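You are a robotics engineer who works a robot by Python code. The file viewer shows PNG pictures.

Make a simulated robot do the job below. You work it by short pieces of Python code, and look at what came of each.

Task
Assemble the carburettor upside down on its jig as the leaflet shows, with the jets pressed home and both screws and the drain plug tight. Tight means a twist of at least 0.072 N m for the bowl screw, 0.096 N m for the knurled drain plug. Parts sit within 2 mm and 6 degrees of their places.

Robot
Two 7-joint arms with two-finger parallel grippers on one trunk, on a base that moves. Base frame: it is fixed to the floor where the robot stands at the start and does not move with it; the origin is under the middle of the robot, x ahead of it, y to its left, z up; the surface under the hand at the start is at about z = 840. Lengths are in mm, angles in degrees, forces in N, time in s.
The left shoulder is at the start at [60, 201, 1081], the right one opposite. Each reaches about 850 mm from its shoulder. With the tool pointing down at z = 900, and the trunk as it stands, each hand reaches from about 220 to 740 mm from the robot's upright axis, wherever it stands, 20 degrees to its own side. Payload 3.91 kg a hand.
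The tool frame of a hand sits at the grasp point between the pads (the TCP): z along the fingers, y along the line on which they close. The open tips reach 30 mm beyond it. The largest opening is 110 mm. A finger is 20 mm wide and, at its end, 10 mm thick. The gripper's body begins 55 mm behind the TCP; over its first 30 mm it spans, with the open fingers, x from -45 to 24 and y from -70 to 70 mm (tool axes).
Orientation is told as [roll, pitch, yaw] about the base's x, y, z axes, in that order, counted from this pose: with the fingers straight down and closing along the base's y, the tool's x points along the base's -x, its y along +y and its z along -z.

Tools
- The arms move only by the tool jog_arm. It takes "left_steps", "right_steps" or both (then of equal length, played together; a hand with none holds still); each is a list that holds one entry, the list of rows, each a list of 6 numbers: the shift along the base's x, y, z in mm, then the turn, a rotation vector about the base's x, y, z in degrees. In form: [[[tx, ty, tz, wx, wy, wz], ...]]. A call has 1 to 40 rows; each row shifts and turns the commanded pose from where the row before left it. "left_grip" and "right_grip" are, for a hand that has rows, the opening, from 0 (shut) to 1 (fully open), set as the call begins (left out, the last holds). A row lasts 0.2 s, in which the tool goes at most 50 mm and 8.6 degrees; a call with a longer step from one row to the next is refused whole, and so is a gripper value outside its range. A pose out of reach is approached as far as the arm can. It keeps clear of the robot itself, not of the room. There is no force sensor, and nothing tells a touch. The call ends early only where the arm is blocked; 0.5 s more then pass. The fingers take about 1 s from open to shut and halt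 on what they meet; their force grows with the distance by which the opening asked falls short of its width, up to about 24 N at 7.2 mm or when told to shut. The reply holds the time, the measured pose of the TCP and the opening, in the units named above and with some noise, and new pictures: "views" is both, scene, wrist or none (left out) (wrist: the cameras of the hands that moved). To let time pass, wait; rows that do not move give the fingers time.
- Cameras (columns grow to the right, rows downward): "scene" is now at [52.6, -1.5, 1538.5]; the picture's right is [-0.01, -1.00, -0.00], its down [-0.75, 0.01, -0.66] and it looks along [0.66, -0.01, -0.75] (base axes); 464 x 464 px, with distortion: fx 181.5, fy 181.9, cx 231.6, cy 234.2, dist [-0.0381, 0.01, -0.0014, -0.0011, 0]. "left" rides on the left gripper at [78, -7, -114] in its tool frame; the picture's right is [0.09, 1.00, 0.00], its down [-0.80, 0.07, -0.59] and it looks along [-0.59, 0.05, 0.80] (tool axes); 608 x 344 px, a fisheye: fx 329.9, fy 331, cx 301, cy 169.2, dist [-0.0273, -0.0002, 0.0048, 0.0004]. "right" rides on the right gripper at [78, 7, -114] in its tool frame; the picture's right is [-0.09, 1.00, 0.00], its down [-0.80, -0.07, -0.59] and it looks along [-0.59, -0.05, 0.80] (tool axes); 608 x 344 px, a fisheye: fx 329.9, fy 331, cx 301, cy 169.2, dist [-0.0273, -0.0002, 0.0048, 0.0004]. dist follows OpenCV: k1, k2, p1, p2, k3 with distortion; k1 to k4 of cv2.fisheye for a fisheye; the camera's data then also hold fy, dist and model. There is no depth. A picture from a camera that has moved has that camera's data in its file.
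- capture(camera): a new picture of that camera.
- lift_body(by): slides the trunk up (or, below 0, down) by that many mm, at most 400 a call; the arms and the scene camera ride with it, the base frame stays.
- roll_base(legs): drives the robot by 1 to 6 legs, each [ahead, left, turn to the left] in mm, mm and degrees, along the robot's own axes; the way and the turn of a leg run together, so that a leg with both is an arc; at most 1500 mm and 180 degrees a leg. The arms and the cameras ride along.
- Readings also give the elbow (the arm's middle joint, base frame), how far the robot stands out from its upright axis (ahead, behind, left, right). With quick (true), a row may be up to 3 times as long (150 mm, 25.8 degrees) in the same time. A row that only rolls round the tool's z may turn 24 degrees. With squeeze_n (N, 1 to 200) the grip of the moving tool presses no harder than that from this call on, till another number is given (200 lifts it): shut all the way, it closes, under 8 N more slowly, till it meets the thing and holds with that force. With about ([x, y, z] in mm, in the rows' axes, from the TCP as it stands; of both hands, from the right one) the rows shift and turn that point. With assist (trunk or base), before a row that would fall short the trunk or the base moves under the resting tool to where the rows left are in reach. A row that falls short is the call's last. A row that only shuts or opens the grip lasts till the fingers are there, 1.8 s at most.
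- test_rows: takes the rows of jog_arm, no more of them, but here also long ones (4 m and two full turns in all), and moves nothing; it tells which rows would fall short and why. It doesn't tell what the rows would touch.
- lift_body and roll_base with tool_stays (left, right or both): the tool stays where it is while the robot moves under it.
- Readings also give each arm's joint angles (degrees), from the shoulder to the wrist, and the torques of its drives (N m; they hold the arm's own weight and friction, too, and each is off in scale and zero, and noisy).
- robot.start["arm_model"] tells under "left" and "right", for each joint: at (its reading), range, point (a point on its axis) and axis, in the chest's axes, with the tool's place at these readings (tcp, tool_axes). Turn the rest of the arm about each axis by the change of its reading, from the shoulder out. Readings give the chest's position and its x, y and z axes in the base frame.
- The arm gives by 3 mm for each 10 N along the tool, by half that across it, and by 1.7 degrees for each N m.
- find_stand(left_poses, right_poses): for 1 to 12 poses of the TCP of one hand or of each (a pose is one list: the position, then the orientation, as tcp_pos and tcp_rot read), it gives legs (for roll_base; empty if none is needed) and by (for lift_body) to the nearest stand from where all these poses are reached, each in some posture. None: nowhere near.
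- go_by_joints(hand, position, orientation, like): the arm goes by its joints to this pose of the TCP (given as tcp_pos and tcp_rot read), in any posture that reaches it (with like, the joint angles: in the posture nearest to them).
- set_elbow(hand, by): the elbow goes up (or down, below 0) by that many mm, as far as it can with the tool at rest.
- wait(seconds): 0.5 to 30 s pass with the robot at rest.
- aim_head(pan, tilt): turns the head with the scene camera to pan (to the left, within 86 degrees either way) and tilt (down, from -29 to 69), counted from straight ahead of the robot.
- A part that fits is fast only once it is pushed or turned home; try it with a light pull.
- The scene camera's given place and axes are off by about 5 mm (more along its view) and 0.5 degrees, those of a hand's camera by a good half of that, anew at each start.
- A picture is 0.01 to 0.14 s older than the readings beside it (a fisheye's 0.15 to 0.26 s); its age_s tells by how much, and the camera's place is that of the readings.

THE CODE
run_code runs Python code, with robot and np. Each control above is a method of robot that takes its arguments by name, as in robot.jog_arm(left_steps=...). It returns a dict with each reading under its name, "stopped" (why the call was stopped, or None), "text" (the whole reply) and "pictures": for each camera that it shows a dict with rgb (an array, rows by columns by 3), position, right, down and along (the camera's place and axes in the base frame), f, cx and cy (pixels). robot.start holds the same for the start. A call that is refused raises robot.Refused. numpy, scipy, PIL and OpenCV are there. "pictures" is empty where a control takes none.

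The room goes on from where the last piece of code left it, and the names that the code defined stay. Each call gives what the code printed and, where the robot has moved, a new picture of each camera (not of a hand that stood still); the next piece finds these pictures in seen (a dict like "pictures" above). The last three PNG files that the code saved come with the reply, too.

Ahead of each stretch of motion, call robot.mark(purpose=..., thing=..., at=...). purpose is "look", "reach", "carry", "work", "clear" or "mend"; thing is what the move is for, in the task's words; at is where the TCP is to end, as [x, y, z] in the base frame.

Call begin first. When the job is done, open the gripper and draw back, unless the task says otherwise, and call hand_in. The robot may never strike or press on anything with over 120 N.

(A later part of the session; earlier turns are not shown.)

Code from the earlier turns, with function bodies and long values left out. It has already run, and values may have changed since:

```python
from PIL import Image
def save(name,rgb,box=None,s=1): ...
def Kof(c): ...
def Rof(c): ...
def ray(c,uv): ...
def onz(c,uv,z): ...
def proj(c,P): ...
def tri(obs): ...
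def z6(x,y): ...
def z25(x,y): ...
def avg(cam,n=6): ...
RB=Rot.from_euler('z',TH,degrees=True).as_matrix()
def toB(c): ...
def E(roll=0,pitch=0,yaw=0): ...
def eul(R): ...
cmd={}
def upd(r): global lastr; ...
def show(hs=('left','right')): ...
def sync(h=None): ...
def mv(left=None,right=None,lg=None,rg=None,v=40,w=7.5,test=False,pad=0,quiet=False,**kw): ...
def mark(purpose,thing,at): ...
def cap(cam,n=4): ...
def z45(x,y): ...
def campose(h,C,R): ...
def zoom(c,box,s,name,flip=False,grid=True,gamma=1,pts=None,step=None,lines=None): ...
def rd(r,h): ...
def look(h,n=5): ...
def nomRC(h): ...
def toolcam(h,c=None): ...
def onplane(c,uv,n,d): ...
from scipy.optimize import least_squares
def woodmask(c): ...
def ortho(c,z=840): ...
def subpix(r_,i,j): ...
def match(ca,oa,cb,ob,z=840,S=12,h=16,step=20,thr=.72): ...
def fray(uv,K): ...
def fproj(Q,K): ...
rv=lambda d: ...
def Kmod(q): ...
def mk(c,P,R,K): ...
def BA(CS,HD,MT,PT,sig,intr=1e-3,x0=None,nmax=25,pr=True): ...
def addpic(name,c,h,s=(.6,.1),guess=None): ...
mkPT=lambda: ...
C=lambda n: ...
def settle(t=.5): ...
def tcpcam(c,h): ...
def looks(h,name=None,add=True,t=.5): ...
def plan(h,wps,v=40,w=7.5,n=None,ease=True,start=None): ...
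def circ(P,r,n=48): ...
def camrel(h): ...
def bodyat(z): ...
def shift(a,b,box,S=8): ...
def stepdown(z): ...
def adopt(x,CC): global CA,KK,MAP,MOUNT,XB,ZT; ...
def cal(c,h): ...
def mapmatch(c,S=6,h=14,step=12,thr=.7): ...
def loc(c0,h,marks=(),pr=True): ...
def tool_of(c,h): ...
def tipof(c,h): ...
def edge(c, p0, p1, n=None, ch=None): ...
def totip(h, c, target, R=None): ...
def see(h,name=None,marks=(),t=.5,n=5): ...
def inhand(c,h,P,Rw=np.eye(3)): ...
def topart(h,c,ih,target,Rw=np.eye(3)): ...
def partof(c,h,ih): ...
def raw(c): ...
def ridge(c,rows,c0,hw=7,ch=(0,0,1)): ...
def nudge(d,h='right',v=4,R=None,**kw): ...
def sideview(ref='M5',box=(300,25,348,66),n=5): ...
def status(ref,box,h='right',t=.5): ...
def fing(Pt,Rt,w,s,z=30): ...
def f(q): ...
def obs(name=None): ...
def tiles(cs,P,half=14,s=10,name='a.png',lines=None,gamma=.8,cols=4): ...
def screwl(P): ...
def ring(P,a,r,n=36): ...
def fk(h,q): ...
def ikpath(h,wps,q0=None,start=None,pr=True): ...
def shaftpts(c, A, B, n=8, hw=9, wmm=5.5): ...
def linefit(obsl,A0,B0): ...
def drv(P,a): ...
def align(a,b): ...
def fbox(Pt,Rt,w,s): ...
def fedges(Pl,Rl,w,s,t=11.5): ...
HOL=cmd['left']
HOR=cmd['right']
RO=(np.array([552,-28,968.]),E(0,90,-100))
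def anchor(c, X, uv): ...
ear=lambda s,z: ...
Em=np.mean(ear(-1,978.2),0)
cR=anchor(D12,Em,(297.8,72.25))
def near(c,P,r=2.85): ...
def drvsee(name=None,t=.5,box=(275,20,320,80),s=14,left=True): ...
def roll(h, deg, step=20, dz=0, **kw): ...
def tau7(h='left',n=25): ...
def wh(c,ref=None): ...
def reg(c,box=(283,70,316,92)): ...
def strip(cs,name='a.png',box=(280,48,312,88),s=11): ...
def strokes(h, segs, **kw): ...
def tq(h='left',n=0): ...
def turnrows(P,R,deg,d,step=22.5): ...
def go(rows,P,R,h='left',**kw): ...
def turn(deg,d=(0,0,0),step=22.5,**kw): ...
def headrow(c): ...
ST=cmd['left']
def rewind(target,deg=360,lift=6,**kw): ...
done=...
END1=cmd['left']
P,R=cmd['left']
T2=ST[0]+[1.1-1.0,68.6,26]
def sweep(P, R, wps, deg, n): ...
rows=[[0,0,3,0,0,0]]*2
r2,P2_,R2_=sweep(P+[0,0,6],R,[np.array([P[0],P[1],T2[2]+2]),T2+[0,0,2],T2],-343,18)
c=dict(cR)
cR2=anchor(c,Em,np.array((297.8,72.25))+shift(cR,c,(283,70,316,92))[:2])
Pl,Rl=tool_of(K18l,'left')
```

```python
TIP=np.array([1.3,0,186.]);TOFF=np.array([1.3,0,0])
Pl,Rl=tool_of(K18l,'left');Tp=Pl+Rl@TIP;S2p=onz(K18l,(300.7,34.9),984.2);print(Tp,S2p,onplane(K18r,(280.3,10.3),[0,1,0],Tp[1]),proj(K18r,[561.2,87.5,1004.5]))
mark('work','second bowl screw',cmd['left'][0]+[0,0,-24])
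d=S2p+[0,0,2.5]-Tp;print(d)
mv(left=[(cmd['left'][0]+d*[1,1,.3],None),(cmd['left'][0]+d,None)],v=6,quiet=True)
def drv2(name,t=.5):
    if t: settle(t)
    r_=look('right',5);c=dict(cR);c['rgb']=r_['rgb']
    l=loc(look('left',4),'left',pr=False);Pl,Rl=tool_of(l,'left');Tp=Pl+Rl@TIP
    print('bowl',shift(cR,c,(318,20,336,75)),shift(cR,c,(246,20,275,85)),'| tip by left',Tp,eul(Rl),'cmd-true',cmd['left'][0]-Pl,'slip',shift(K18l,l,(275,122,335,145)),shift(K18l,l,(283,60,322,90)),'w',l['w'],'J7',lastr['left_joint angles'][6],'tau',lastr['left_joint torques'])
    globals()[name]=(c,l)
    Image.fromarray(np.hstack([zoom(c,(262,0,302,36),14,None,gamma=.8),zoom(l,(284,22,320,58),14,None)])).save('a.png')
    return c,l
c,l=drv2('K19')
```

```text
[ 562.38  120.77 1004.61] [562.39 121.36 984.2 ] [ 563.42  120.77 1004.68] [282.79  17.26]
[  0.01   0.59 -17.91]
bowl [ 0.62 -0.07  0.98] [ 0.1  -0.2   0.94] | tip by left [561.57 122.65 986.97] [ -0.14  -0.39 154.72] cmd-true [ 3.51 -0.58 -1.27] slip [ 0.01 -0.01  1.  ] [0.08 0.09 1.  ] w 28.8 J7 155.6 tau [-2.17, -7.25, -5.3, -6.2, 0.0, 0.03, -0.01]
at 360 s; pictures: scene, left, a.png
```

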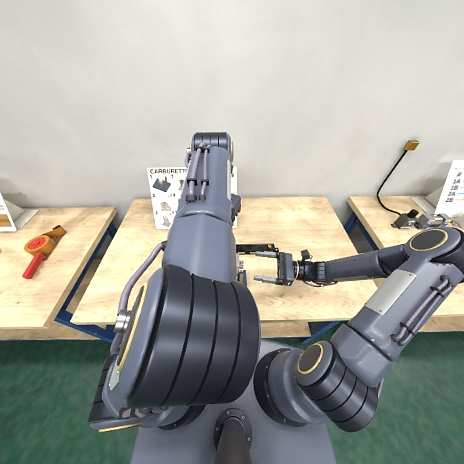

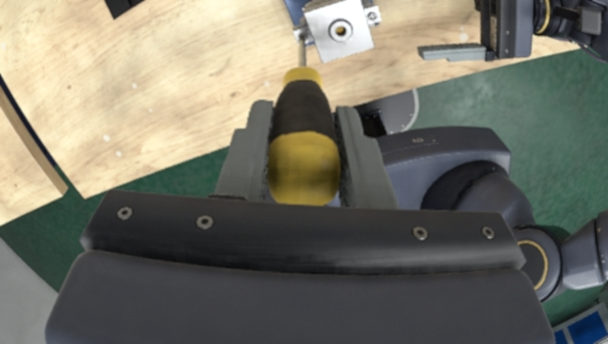

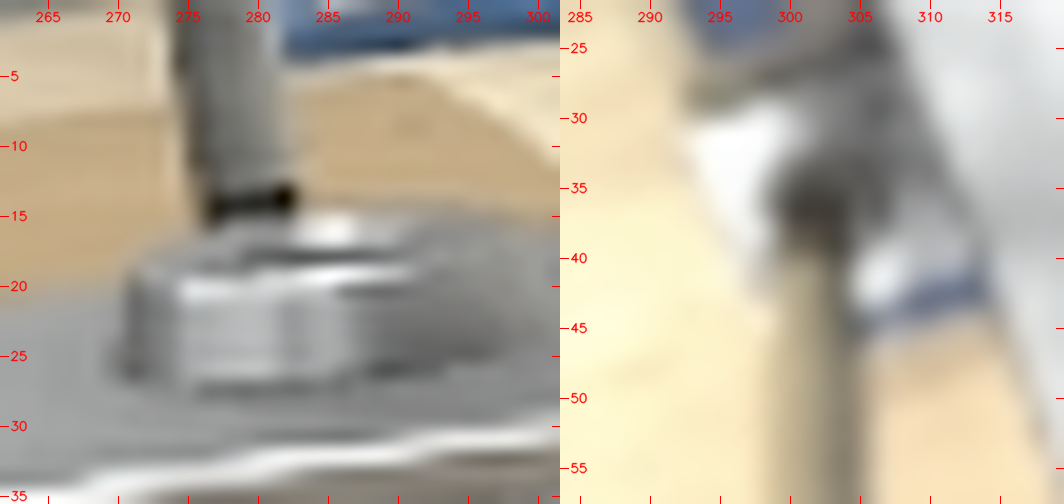

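```python
strokes('left',[(0,[1.1,-1.4,-1.2],1),(0,[0,0,-4.8],3)])
c,l=drv2('K20')
```

```text
bowl [ 0.7  -0.06  0.98] [ 0.28 -0.29  0.93] | tip by left [562.16 121.98 983.06] [ -0.17  -0.66 154.74] cmd-true [ 3.26 -0.84 -3.36] slip [ 0.04 -0.05  1.  ] [0.09 0.1  1.  ] w 28.8 J7 155.6 tau [-1.59, -6.06, -3.8, -4.8, 0.29, -0.23, -0.01]
at 366 s; pictures: scene, left, a.png
```

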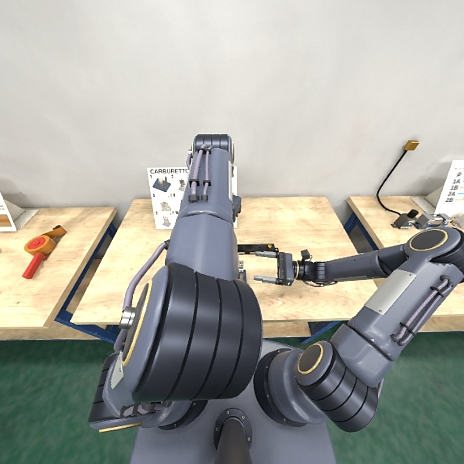

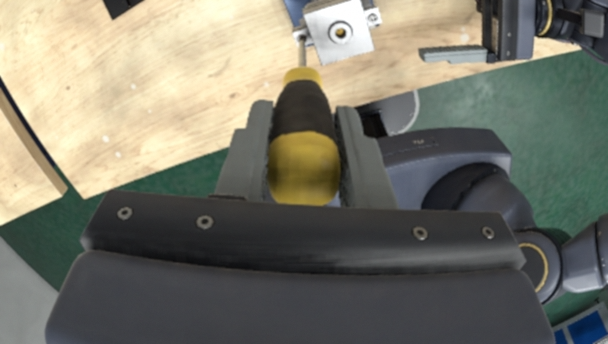

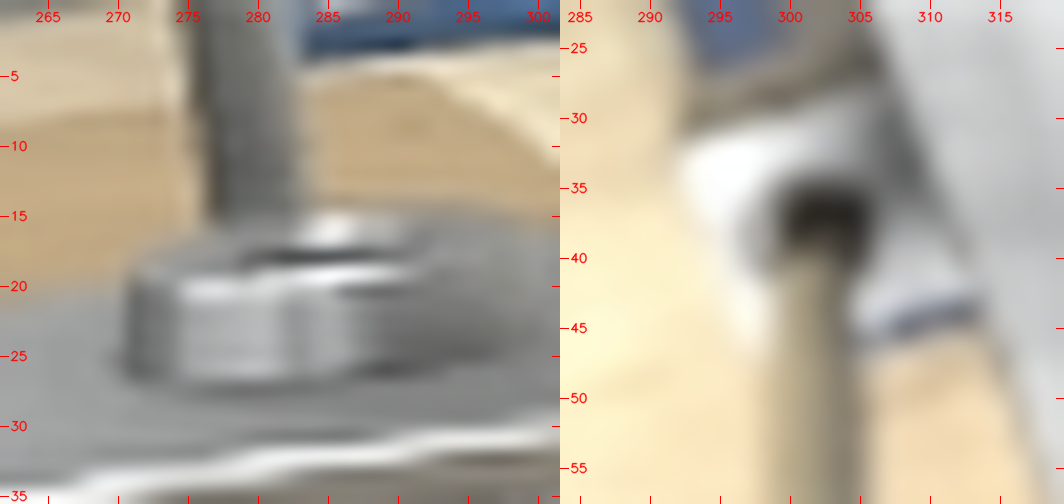

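```python
TIP=np.array([1.7,0,186.]);TOFF=np.array([1.7,0,0])
ST2=cmd['left']
r1,P,R=turnrows(*cmd['left'],90,[0,0,-.2],step=10);r2,P,R=turnrows(P,R,270,[-.3,0,-.3],step=20)
go(r1+r2,P,R,squeeze_n=22);t=tq()
c,l=drv2('K21');print(t,lastr['left_joint angles'])
```

```text
bowl [0.74 0.03 0.98] [ 0.17 -0.17  0.94] | tip by left [562.99 121.74 981.65] [ -0.12  -0.53 154.96] cmd-true [ 2.8  -1.08 -2.45] slip [ 0.05 -0.15  1.  ] [-0.07  0.13  1.  ] w 28.7 J7 -165.1 tau [-2.66, -6.36, 2.39, -5.99, 0.4, -0.16, 0.0]
[-0.01] [-39.5, 23.5, -3.5, 84.1, -14.6, 84.9, -165.1]
at 375 s; pictures: scene, right, a.png
```

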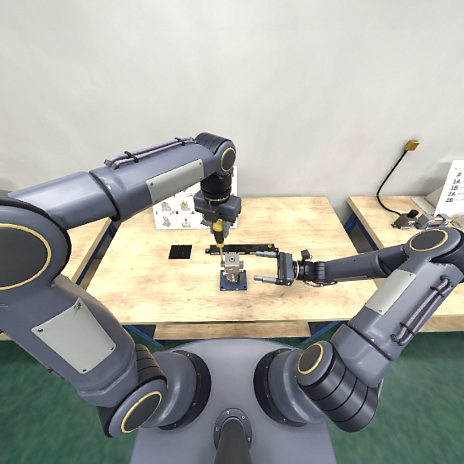

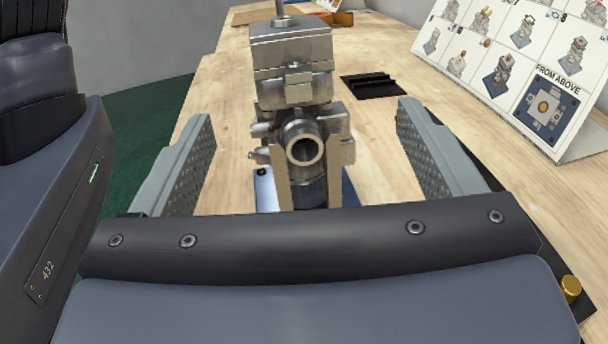

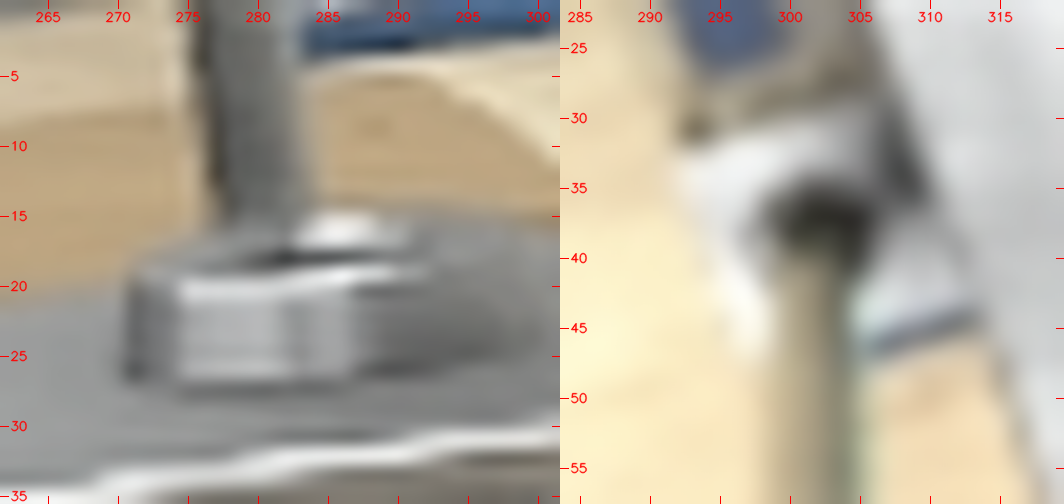

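```python
def tipz(l): Pl,Rl=tool_of(l,'left');return Pl+Rl@TIP
prev=tipz(K21[1])
for k in (1,2):
    rewind(ST2[0]+[0,0,.1-.78*k])
    c,l=drv2('K22');T_=tipz(l)
    if T_[2]>prev[2]+1.0 or np.linalg.norm((T_-prev)[:2])>1.5: print('not seated');break
    turn(360,[-.3,0,-.6],step=20);t=tq()
    c,l=drv2('K23');prev=tipz(l);print('turns',k+1,t)
```

```text
bowl [0.67 0.03 0.98] [ 0.13 -0.15  0.94] | tip by left [562.8  121.27 981.78] [ -0.21  -0.61 154.61] cmd-true [ 3.18 -0.26 -2.76] slip [ 0.1  -0.27  1.  ] [-0.16  0.11  1.  ] w 28.7 J7 157.0 tau [-2.28, -7.22, -4.54, -6.37, 0.58, -0.01, -0.03]
bowl [0.77 0.21 0.97] [0.12 0.08 0.95] | tip by left [562.39 120.57 981.16] [ -0.15  -0.51 154.77] cmd-true [ 3.53  0.13 -2.74] slip [ 0.11 -0.38  1.  ] [-0.33  0.11  1.  ] w 28.7 J7 -164.6 tau [-2.92, -7.35, 3.05, -6.82, 0.46, -0.33, -0.01]
turns 2 [-0.04]
bowl [ 0.01 -0.04  0.98] [-0.46 -0.14  0.95] | tip by left [562.18 120.97 980.98] [ -0.31  -0.68 154.77] cmd-true [ 3.74  0.44 -2.74] slip [ 0.12 -0.49  0.99] [-0.35  0.09  1.  ] w 28.5 J7 158.1 tau [-2.23, -6.66, -4.32, -6.17, 0.4, 0.08, -0.02]
bowl [-0.03  0.01  0.98] [-0.46 -0.05  0.95] | tip by left [562.29 121.01 981.04] [ -0.08  -0.62 155.01] cmd-true [ 3.2  -0.35 -3.4 ] slip [ 0.12 -0.58  1.  ] [-0.17  0.03  1.  ] w 28.9 J7 -164.5 tau [-2.9, -6.96, 2.56, -7.25, 0.14, -0.03, 0.0]
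turns 3 [-0.06]
at 414 s; pictures: scene, a.png
```

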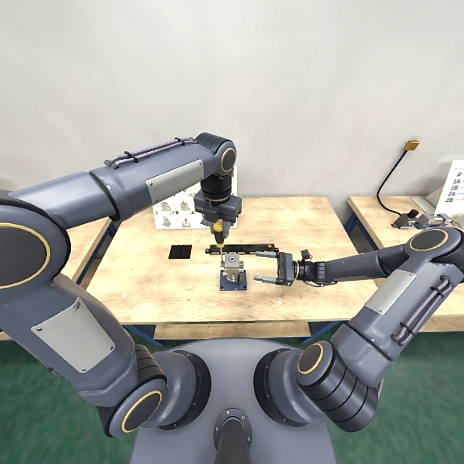

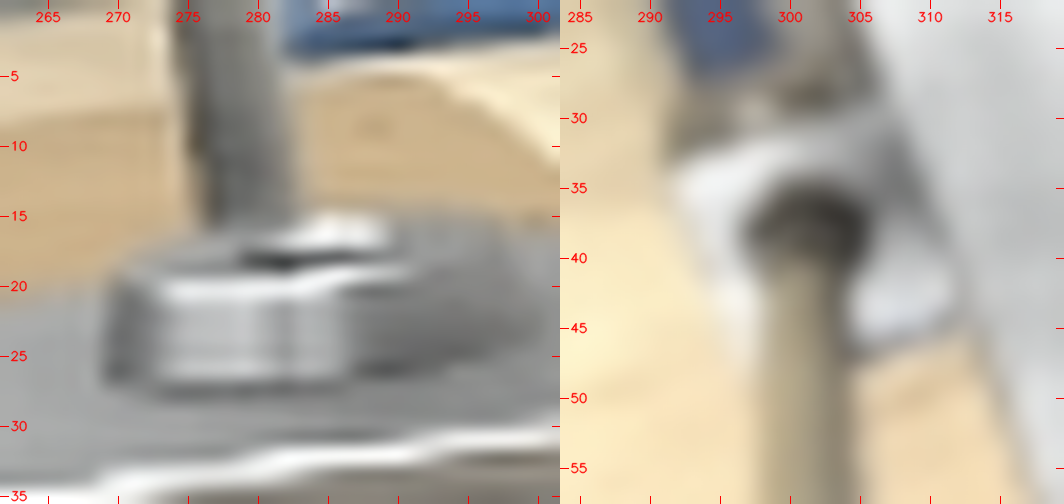

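```python
rewind(ST2[0]+[-.2,0,.1-.78*3-1.6],lift=6.5)
c,l=drv2('K24')
```

```text
bowl [0.16 0.17 0.98] [-0.15 -0.01  0.96] | tip by left [562.39 121.   980.26] [ -0.44  -0.59 154.74] cmd-true [ 3.79  0.65 -4.4 ] slip [ 0.16 -0.67  1.  ] [-0.32  0.02  1.  ] w 28.9 J7 159.8 tau [-2.17, -6.25, -3.73, -5.74, 0.55, -0.11, -0.02]
at 419 s; pictures: scene, right, a.png
```

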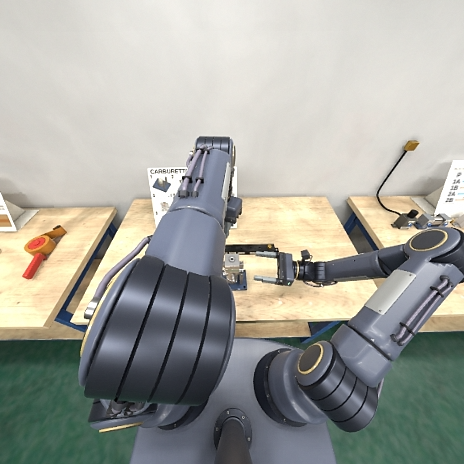

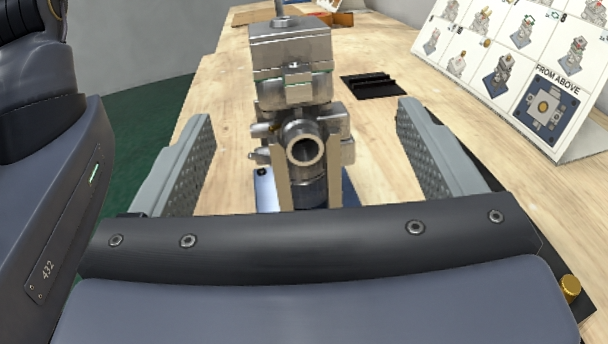

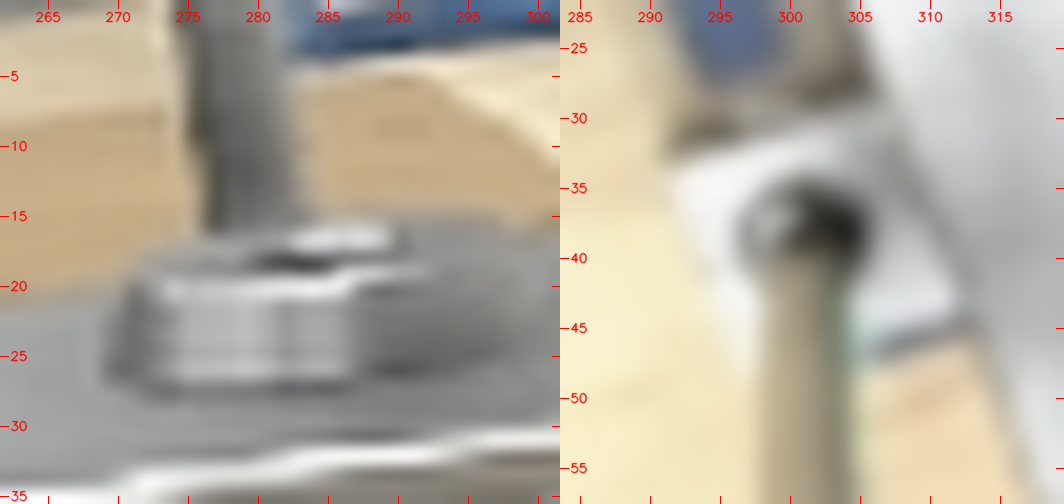

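```python
turn(360,[-.3,0,-1.2],step=20);t=tq()
c,l=drv2('K25');print(t)
```

```text
bowl [0.27 0.25 0.97] [0.01 0.12 0.94] | tip by left [562.42 121.08 979.41] [ -0.32  -0.48 154.85] cmd-true [ 3.62  0.08 -4.75] slip [ 0.1  -0.74  1.  ] [-0.13 -0.06  1.  ] w 28.9 J7 -164.1 tau [-2.29, -6.21, 2.0, -5.54, -0.03, -0.19, 0.0]
[-0.02]
at 424 s; pictures: scene, a.png
```

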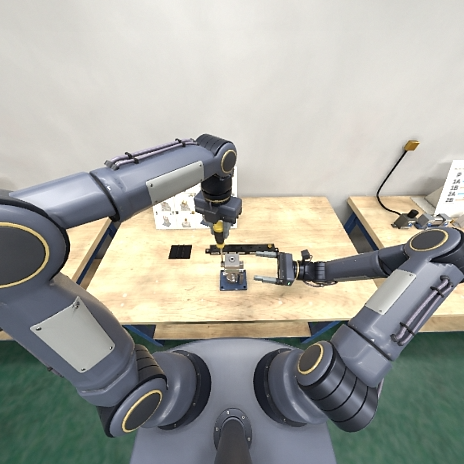

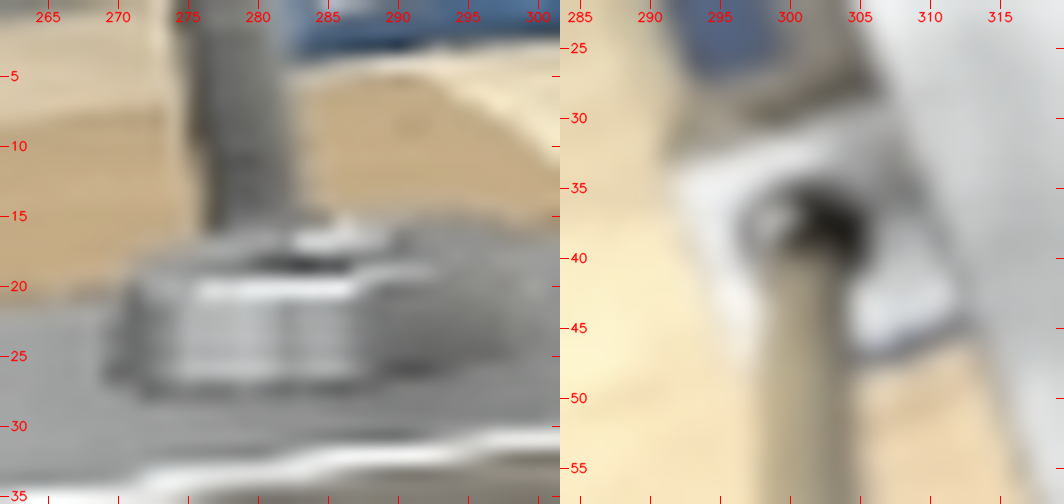

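```python
rewind(ST2[0]+[-.4,0,.1-.78*4-2.0],lift=6.5)
c,l=drv2('K26');done=0;REF=l
def tighten(steps,stop=-.16):
    global done
    hist=[]
    for d in steps:
        turn(d,[0,0,-.75*d/360],step=20 if d>40 else 8);done+=d
        t=tq();l=look('left',1);s=shift(REF,l,(275,122,335,145));hist.append(t[0])
        print(done,t,'J7',lastr['left_joint angles'][6],'w',lastr['left_gripper_width'],'slip',s,'J4',lastr['left_joint torques'][3])
        if t[0]<=stop or (len(hist)>1 and max(hist[-2:])<=stop+.025) or np.abs(s[:2]).max()>2 : break
if tipz(l)[2]<979.9:
    tighten([100,30,30,25,20,20,15,15,15,15,15,15])
    c,l=drv2('K27');print(tq(n=1))
    zoom(l,(255,25,355,210),4.5,'b.png',gamma=.8)
```

```text
bowl [0.31 0.1  0.98] [-0.   -0.02  0.95] | tip by left [562.37 121.07 979.46] [ -0.4   -0.58 154.85] cmd-true [ 3.58  0.46 -4.78] slip [ 0.16 -0.82  1.  ] [-0.28 -0.05  1.  ] w 28.9 J7 160.8 tau [-1.89, -5.85, -3.18, -5.13, 0.44, -0.06, -0.01]
100 [-0.06] J7 76.9 w 28.9 slip [-0.74 -0.09  0.99] J4 -5.76
130 [-0.06] J7 50.9 w 28.9 slip [-1.27 -0.1   0.99] J4 -5.21
160 [-0.11] J7 24.1 w 28.9 slip [-1.49 -0.08  0.98] J4 -5.07
185 [-0.15] J7 0.9 w 28.9 slip [-1.23 -0.08  0.99] J4 -5.53
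205 [-0.15] J7 -17.3 w 28.9 slip [-0.96 -0.05  0.99] J4 -5.24
bowl [0.9  0.41 0.96] [ 0.4  -0.01  0.93] | tip by left [564.35 121.17 979.02] [  0.23   0.3  -49.83] cmd-true [ 2.68 -0.39 -4.75] slip [-0.64 -0.86  0.99] [ 0.26 -0.37  0.96] w 28.9 J7 -17.3 tau [-2.51, -5.17, 1.5, -5.48, 0.6, -0.25, -0.15]
[-0.15, -0.14]
at 436 s; pictures: scene, left, a.png, b.png
```

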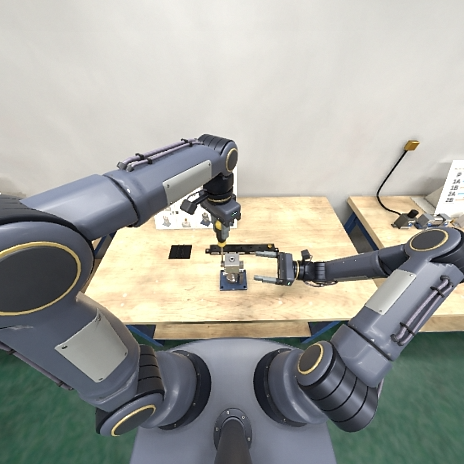

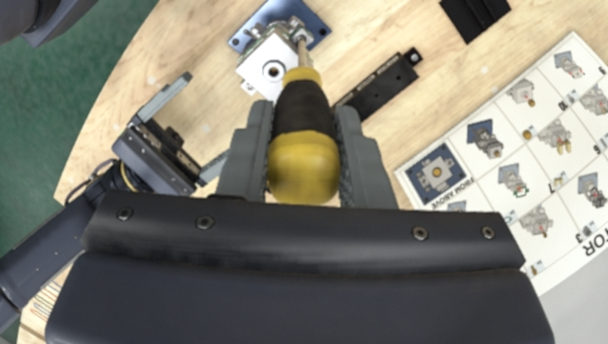

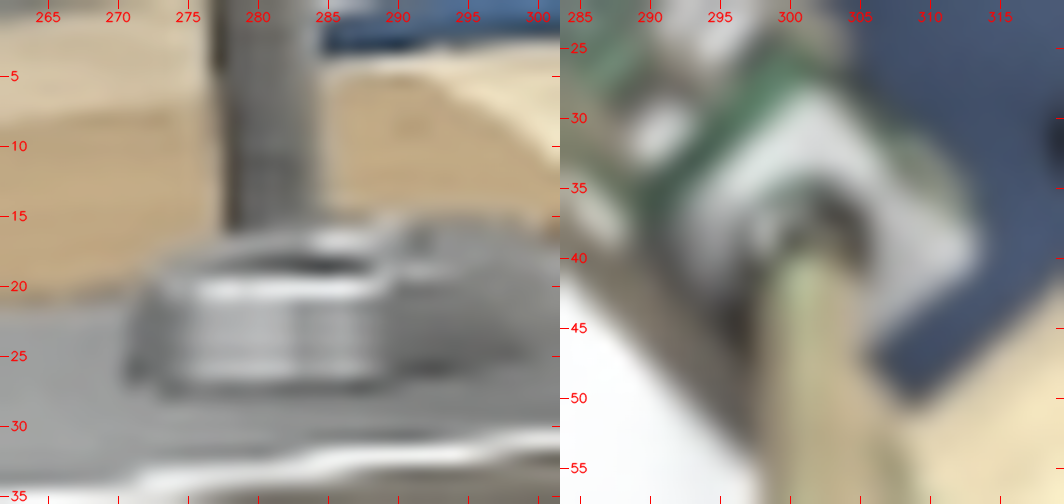

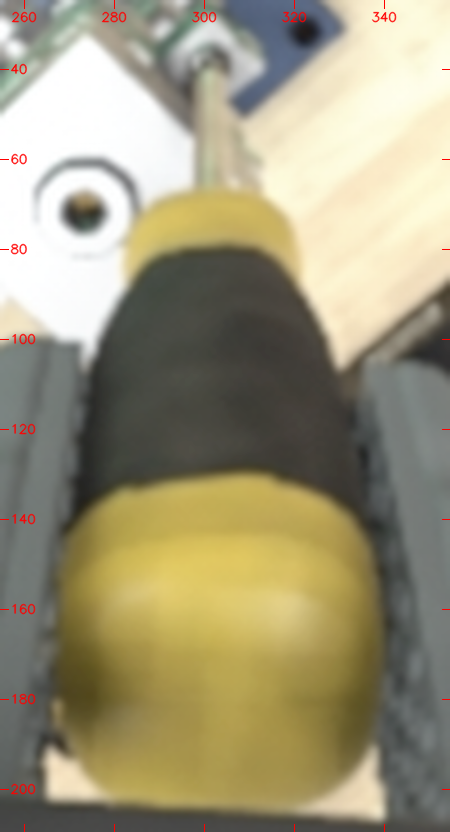

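```python
P,R=cmd['left'];R1=E(0,0,-8)
T1_=np.array([560.0,53.3,985.0])-R1@TIP+[2.6,-.5,-2.0]
mark('work','first bowl screw',T1_)
mv(left=[(P+[0,0,12],R),(P+[0,-2,36],rv([0,0,8])@R),(np.array([T1_[0],T1_[1]+2,P[2]+36]),rv([0,0,-6])@R1),(T1_,R1)],v=12,w=8,quiet=True)
c,l=drvsee('K28');print(headrow(c))
zoom(l,(284,22,320,58),16,'b.png')
```

```text
ear shift [-1.04 -0.33  0.88] | band shift [-0.5   1.07  0.9 ] | tip by left [559.07  53.57 985.52] axis [560.75  53.32 984.33] [-0.15 -0.07 -8.12] cmd-true [ 3.7  -1.3  -2.53] slip [-1.1   6.6   0.97] w 28.9 J7 25.8 tau [-2.44, -7.88, -0.57, -7.01, 0.01, 0.04, -0.02]
66.10813274226291
at 439 s; pictures: scene, right, left, a.png, b.png
```

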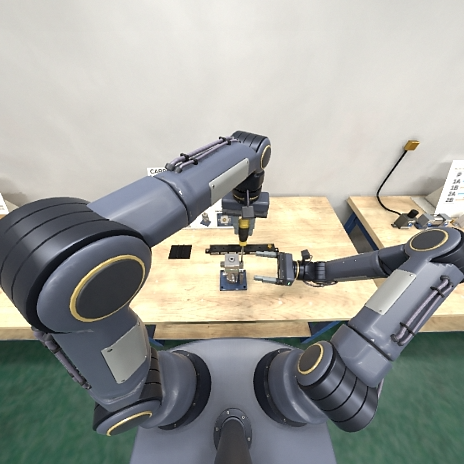

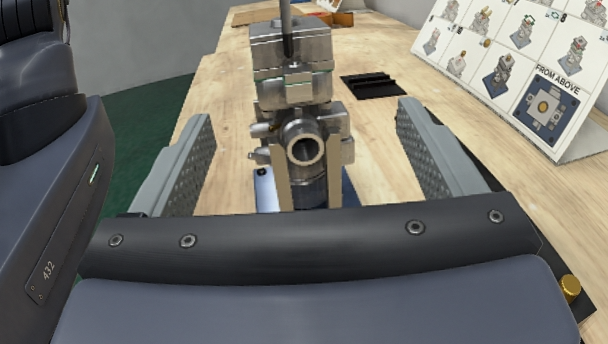

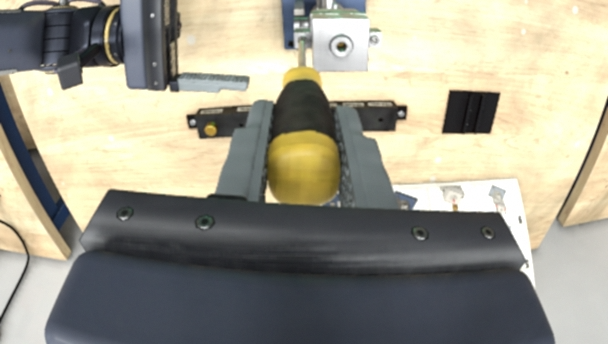

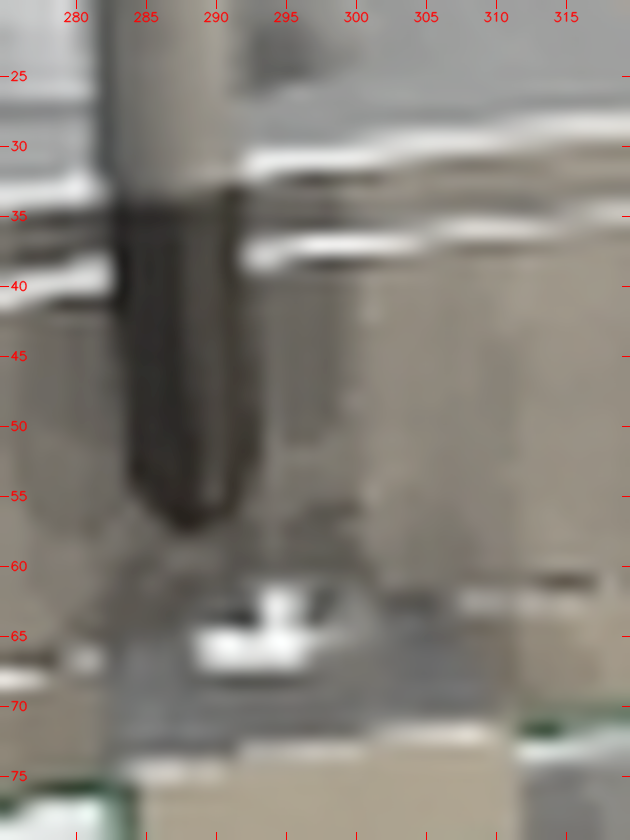

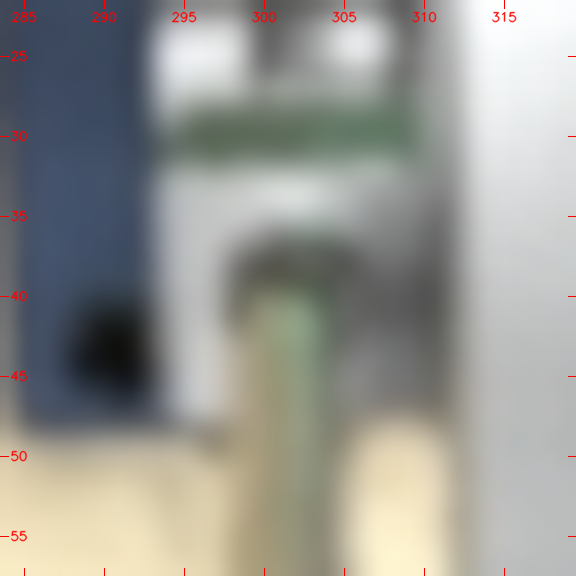

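```python
TOFF=np.array([2.6,0,0])
strokes('left',[(0,[3.2,.3,-2],1),(0,[0,0,-6.3],4)])
c,l=drvsee('K29');print(headrow(c));REF=l;done=0
strip([K14[0],K28[0],K29[0]],'a.png',box=(280,30,312,80),s=14)
```

```text
ear shift [0.23 0.95 0.92] | band shift [ 4.86 -0.77  0.73] | tip by left [562.67  52.   979.38] axis [564.35  51.75 978.18] [-0.46 -0.04 -8.18] cmd-true [ 3.04 -0.41 -4.68] slip [-1.09  6.6   0.97] w 28.9 J7 25.3 tau [-1.73, -5.95, -0.9, -4.6, -0.36, 0.04, -0.02]
66.25570338407447
at 441 s; pictures: scene, left, a.png
```

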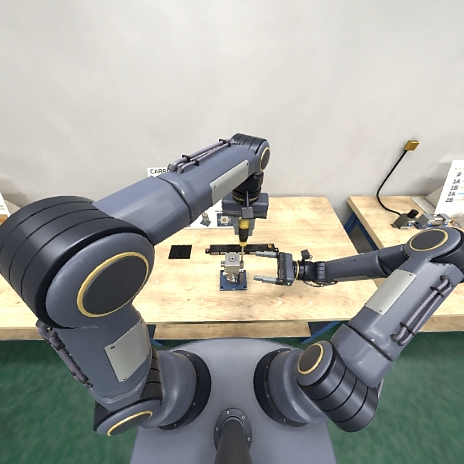

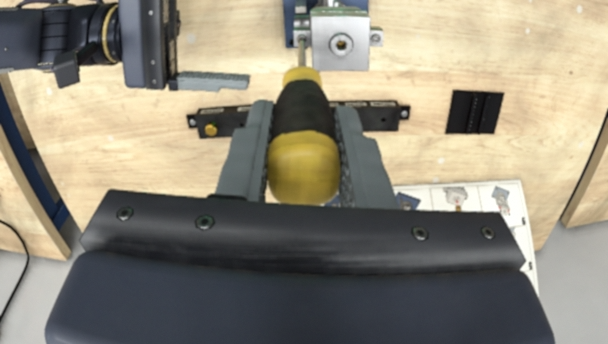

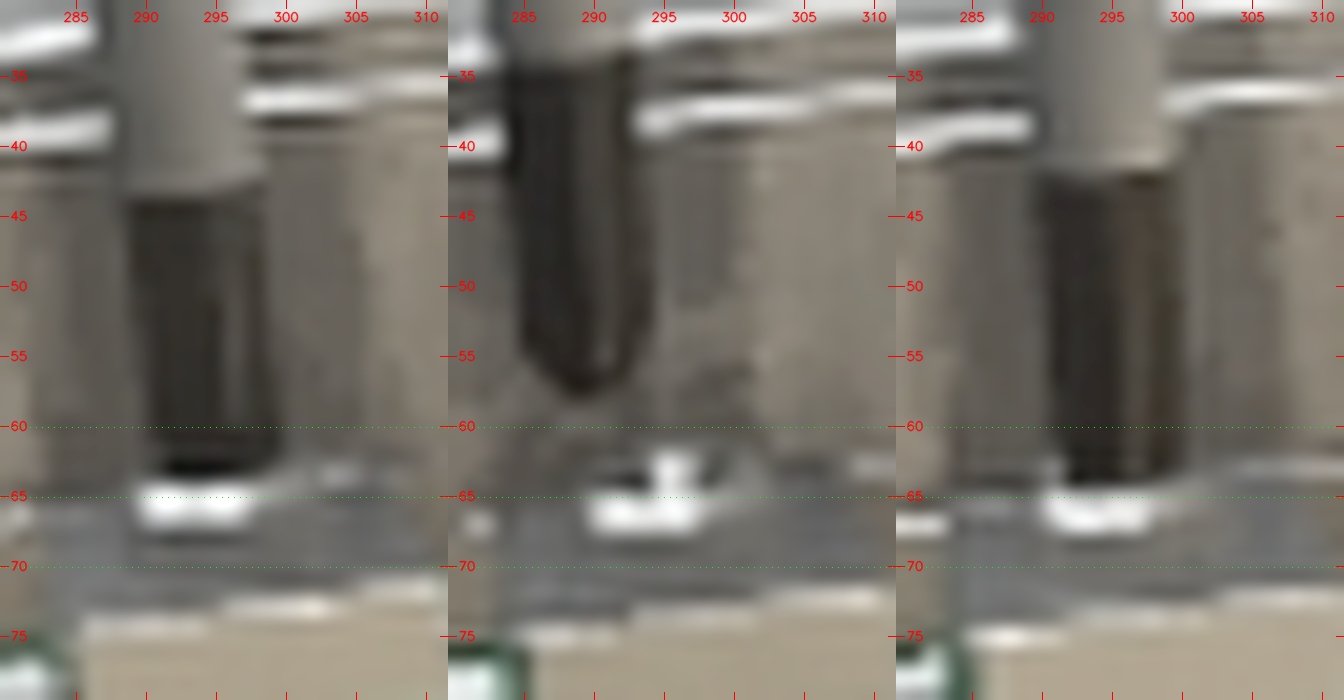

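```python
hist=[]
for i in range(11):
    turn(15,[-.15,.15,0] if i<4 else [0,0,0],step=7.5);done+=15
    t=tq();l=look('left',1);s=shift(REF,l,(275,122,335,145));hist.append(t[0])
    r_=look('right',2);c=dict(cR);c['rgb']=r_['rgb'];d=reg(c)
    print(done,t,'J7',lastr['left_joint angles'][6],'w',lastr['left_gripper_width'],'slip',s,'J4',lastr['left_joint torques'][3],'band',edge(d,(292.5,38),(292.5,48))[1].round(1),'head',round(headrow(c),2))
    if t[0]<=-.16 or (len(hist)>1 and max(hist[-2:])<=-.13) or np.abs(s[:2]).max()>2.5: break
c,l=drvsee('K30');print(tq(n=1))
strip([K14[0],K29[0],K30[0]],'a.png',box=(280,30,312,105),s=12)
```

```text
15 [-0.05] J7 12.4 w 28.9 slip [0.08 0.02 1.  ] J4 -4.52 band 42.6 head 66.2
30 [-0.03] J7 -1.0 w 28.9 slip [0.26 0.05 1.  ] J4 -4.35 band 42.6 head 65.82
45 [-0.01] J7 -15.0 w 28.9 slip [0.53 0.06 1.  ] J4 -4.34 band 42.4 head 66.0
60 [-0.05] J7 -28.5 w 28.9 slip [0.65 0.09 0.99] J4 -5.3 band 44.5 head 66.02
75 [-0.16] J7 -41.5 w 28.9 slip [0.95 0.09 0.99] J4 -5.56 band 44.9 head 66.29
ear shift [-0.91  0.06  0.88] | band shift [3.89 0.11 0.74] | tip by left [561.54  52.04 978.2 ] axis [561.77  50.36 977.  ] [  0.15  -0.08 -82.45] cmd-true [ 3.36  0.7  -3.5 ] slip [0.07 6.68 0.98] w 28.9 J7 -41.6 tau [-2.31, -6.64, 0.87, -5.24, -0.08, -0.01, -0.2]
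[-0.2, -0.18]
at 446 s; pictures: scene, left, a.png
```

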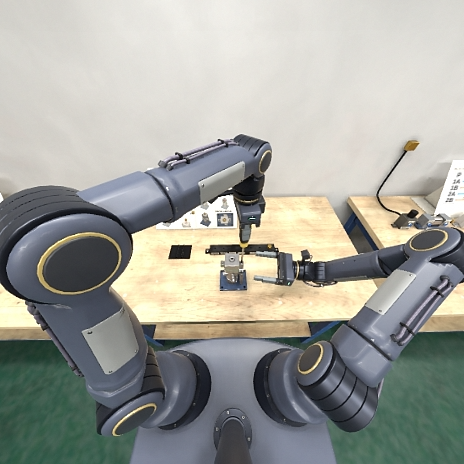

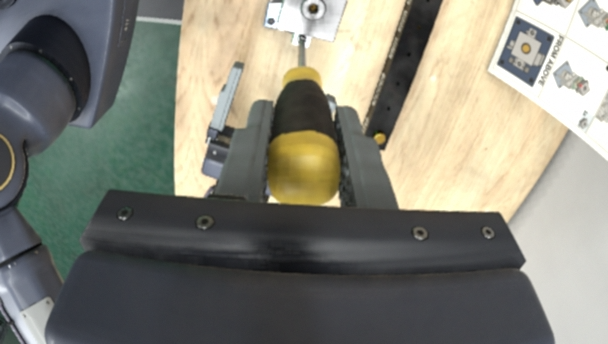

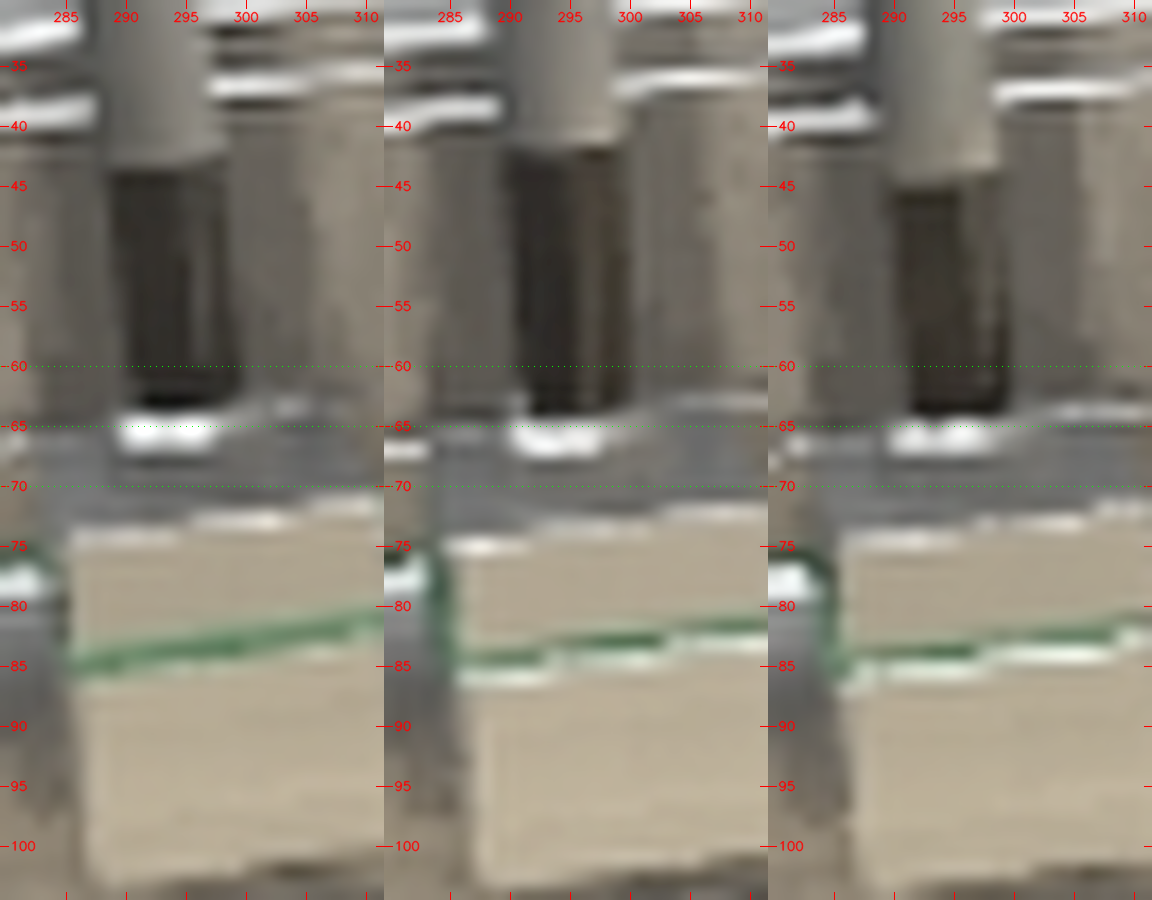

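```python
P9,R9=tool_of(D9,'left');Pg=P9+R9@np.array([-1.4,-.2,46.8])
aIH=np.array([.032,0,1.]);aIH/=np.linalg.norm(aIH)
Rn=rv([0,0,-7])@R9@align(aIH,[0,0,1]);Pn=Pg-Rn@np.array([-1.9,0,45.6])
print(Pg,Pn,eul(Rn),Rn@aIH,R9[:,2])
Ln=(Pn+(HOL[0]-P9),Rn@R9.T@HOL[1])
P,R=cmd['left']
mark('carry','screwdriver',Ln[0])
nudge([0,0,8],h='left',v=4)
mv(left=[(P+[0,-15,14],rv([0,0,12])@R),(np.array([Ln[0][0],5,P[2]-5]),rv([0,0,-22])@Ln[1]),Ln],right=[(RO[0]+[2,-14,50],RO[1]),(HOR[0]+[0,-4,-20],HOR[1]),HOR],rg=54,v=20,w=7.5)
see('left','D13');see('right','D14',t=0)
Image.fromarray(np.hstack([zoom(k,(235,25,375,210),4.5,None,gamma=.8) for k in (D9,D13)])).save('a.png')
Image.fromarray(np.hstack([zoom(k,(235,0,375,215),4.5,None,gamma=.8) for k in (D10,D14)])).save('b.png')
```

```text
[ 560.22  -25.08 1078.36] [ 557.04  -23.96 1123.87] [-0.9  -1.75 -6.93] [-0.   -0.02 -1.  ] [-0.   -0.02 -1.  ]
t 450.9 stopped None base [175.2, 62.5, -12.5] chest [172.6, 61.2, 1080.4]
left [ 554.02  -25.05 1124.6 ] [-1.2 -1.8 -7.2] w 28.9 | err [-4.57 -0.08  2.77] [-0.04 -0.04 -0.17]
   q [-67.0, 43.7, -31.7, 74.6, 6.3, 77.6, 32.1] tau [-2.53, -10.36, -1.15, -6.74, -0.08, 0.04, -0.05]
right [ 554.8   -48.46 1077.9 ] [  5.5  85.9 -94.5] w 54.1 | err [-1.69  1.64 -1.  ] [ 0.03  0.3  -0.01]
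   q [39.0, 26.0, 20.2, 118.0, 60.9, 71.2, 37.0] tau [-4.39, -10.48, 3.96, -2.02, 0.87, 0.88, -0.05]
loc left 503 d [ 0.23  4.33 -0.75  0.   -0.04  0.03] sd [0.09 0.08 0.05 0.01 0.01 0.01] rms 0.19
left tip [ 556.03  -22.37 1094.09] [-1.26 -1.8  -7.29] w 28.9
loc right 64 d [-0.43  1.23 -0.28  0.07 -0.12 -0.11] sd [0.44 0.38 0.41 0.04 0.04 0.04] rms 0.14
right tip [ 559.4   -18.92 1075.38] [  8.01  86.04 -92.13] w 54.1
at 451 s; pictures: scene, right, left, a.png, b.png
```

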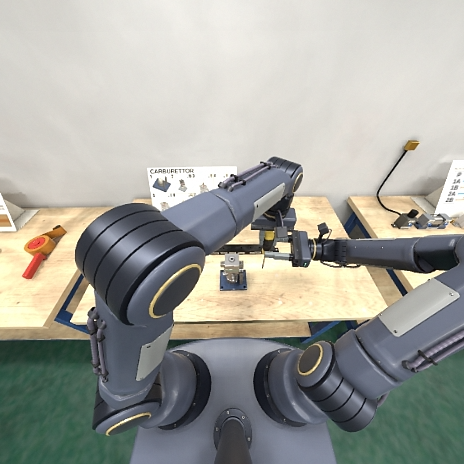

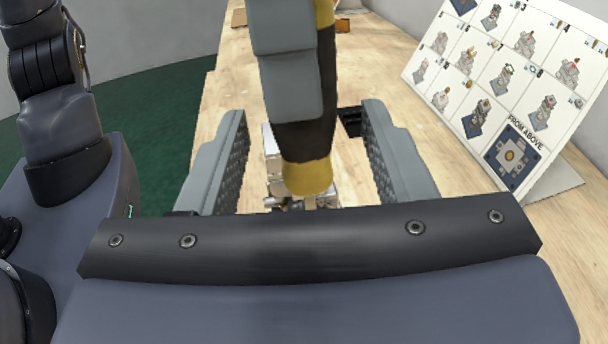

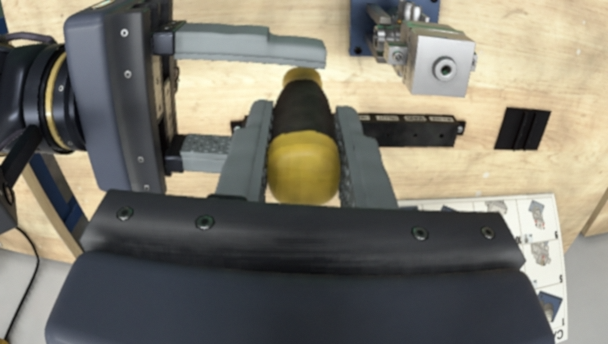

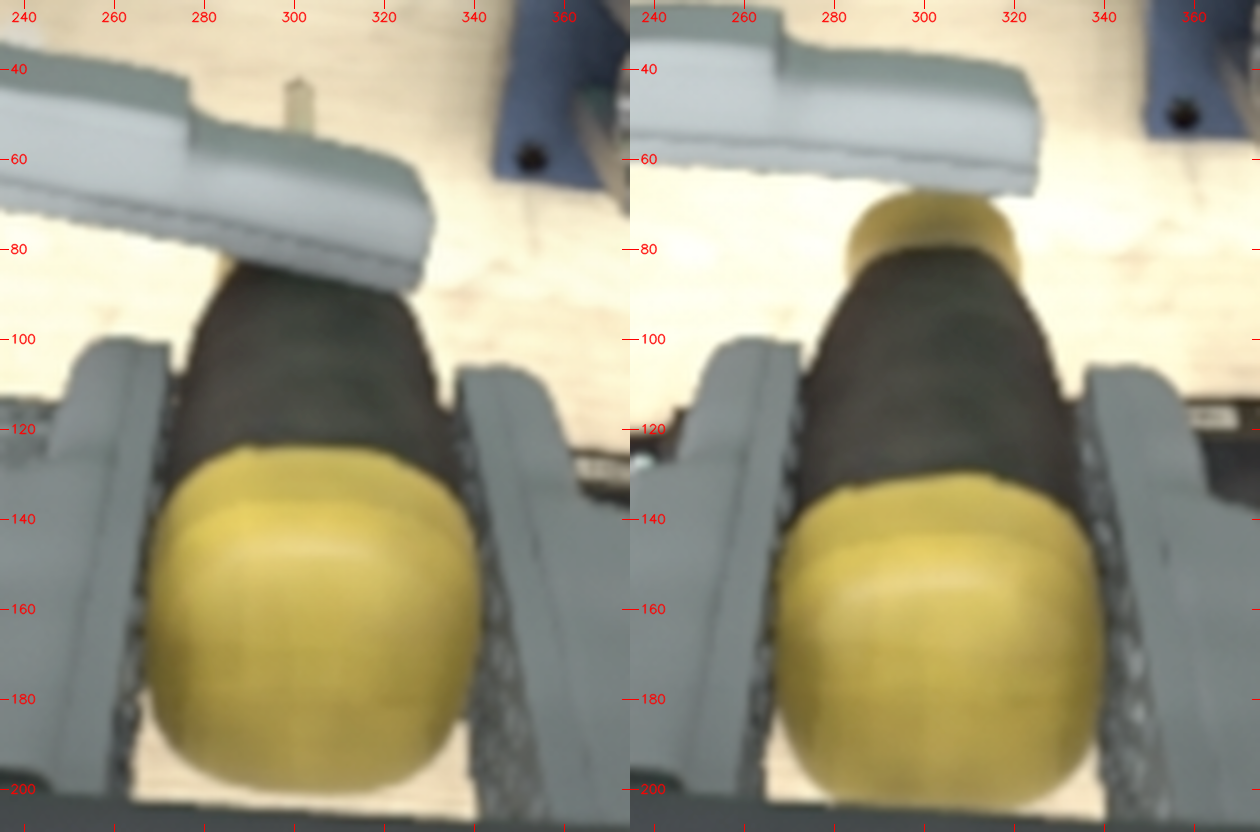

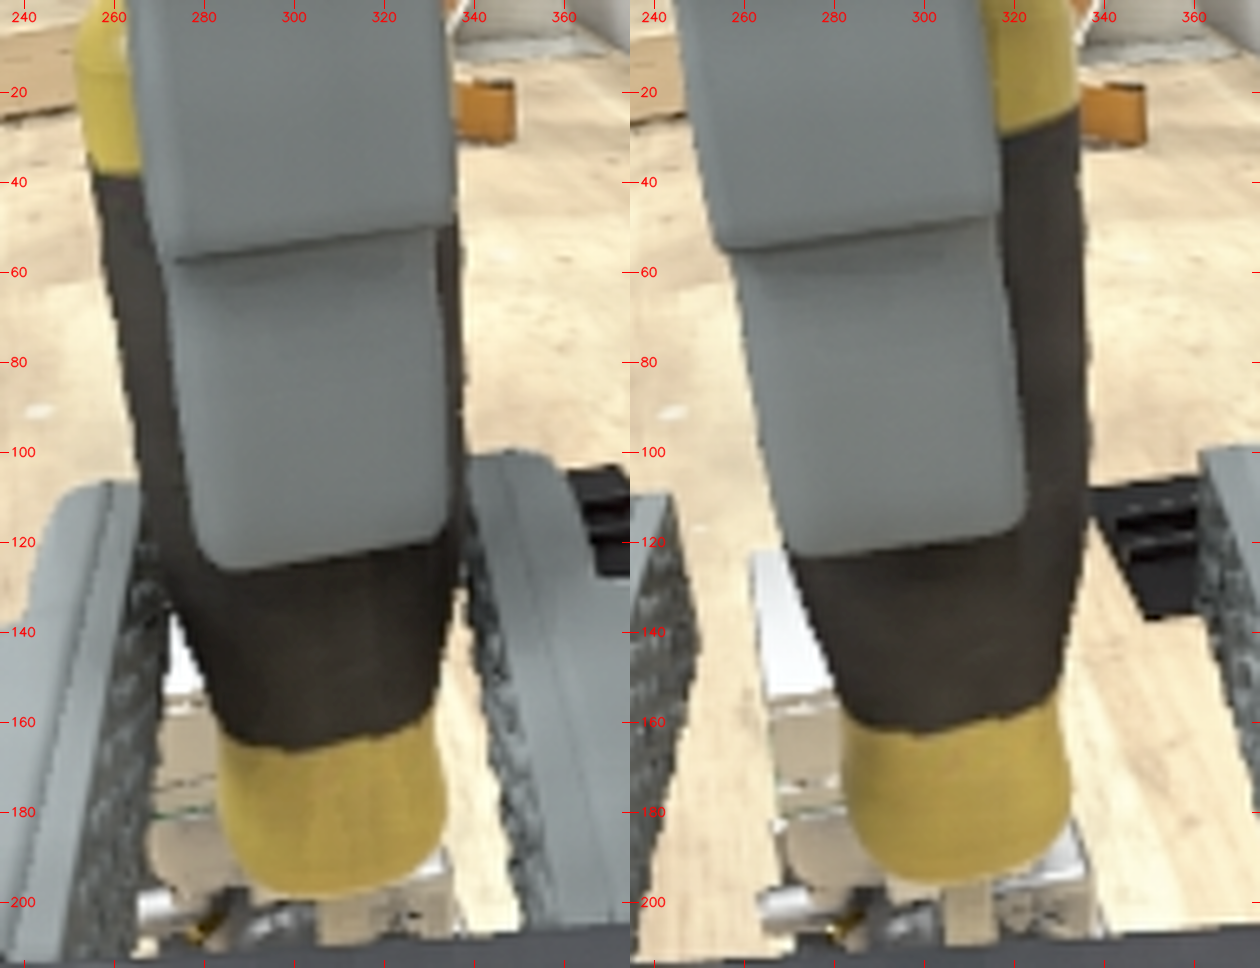

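```python
mark('reach','screwdriver',cmd['right'][0]+[0,2,.8])
nudge([.1,2,.8],h='right',v=3,rg=40)
nudge([0,0,0],h='right',rg=0,squeeze_n=200)
see('right','D15')
print(shift(D5,D15,(290,150,325,175)),lastr['left_gripper_width'])
Image.fromarray(np.hstack([zoom(k,(235,0,375,215),4.5,None,gamma=.8) for k in (D10,D15)])).save('b.png')
```

```text
loc right 87 d [-0.41  1.84  0.62  0.13 -0.17 -0.12] sd [0.51 0.29 0.33 0.04 0.03 0.04] rms 0.2
right tip [ 559.18  -17.13 1077.33] [  7.61  86.07 -92.46] w 31.8
[0.26 1.19 1.  ] 28.9
at 453 s; pictures: scene, right, b.png
```

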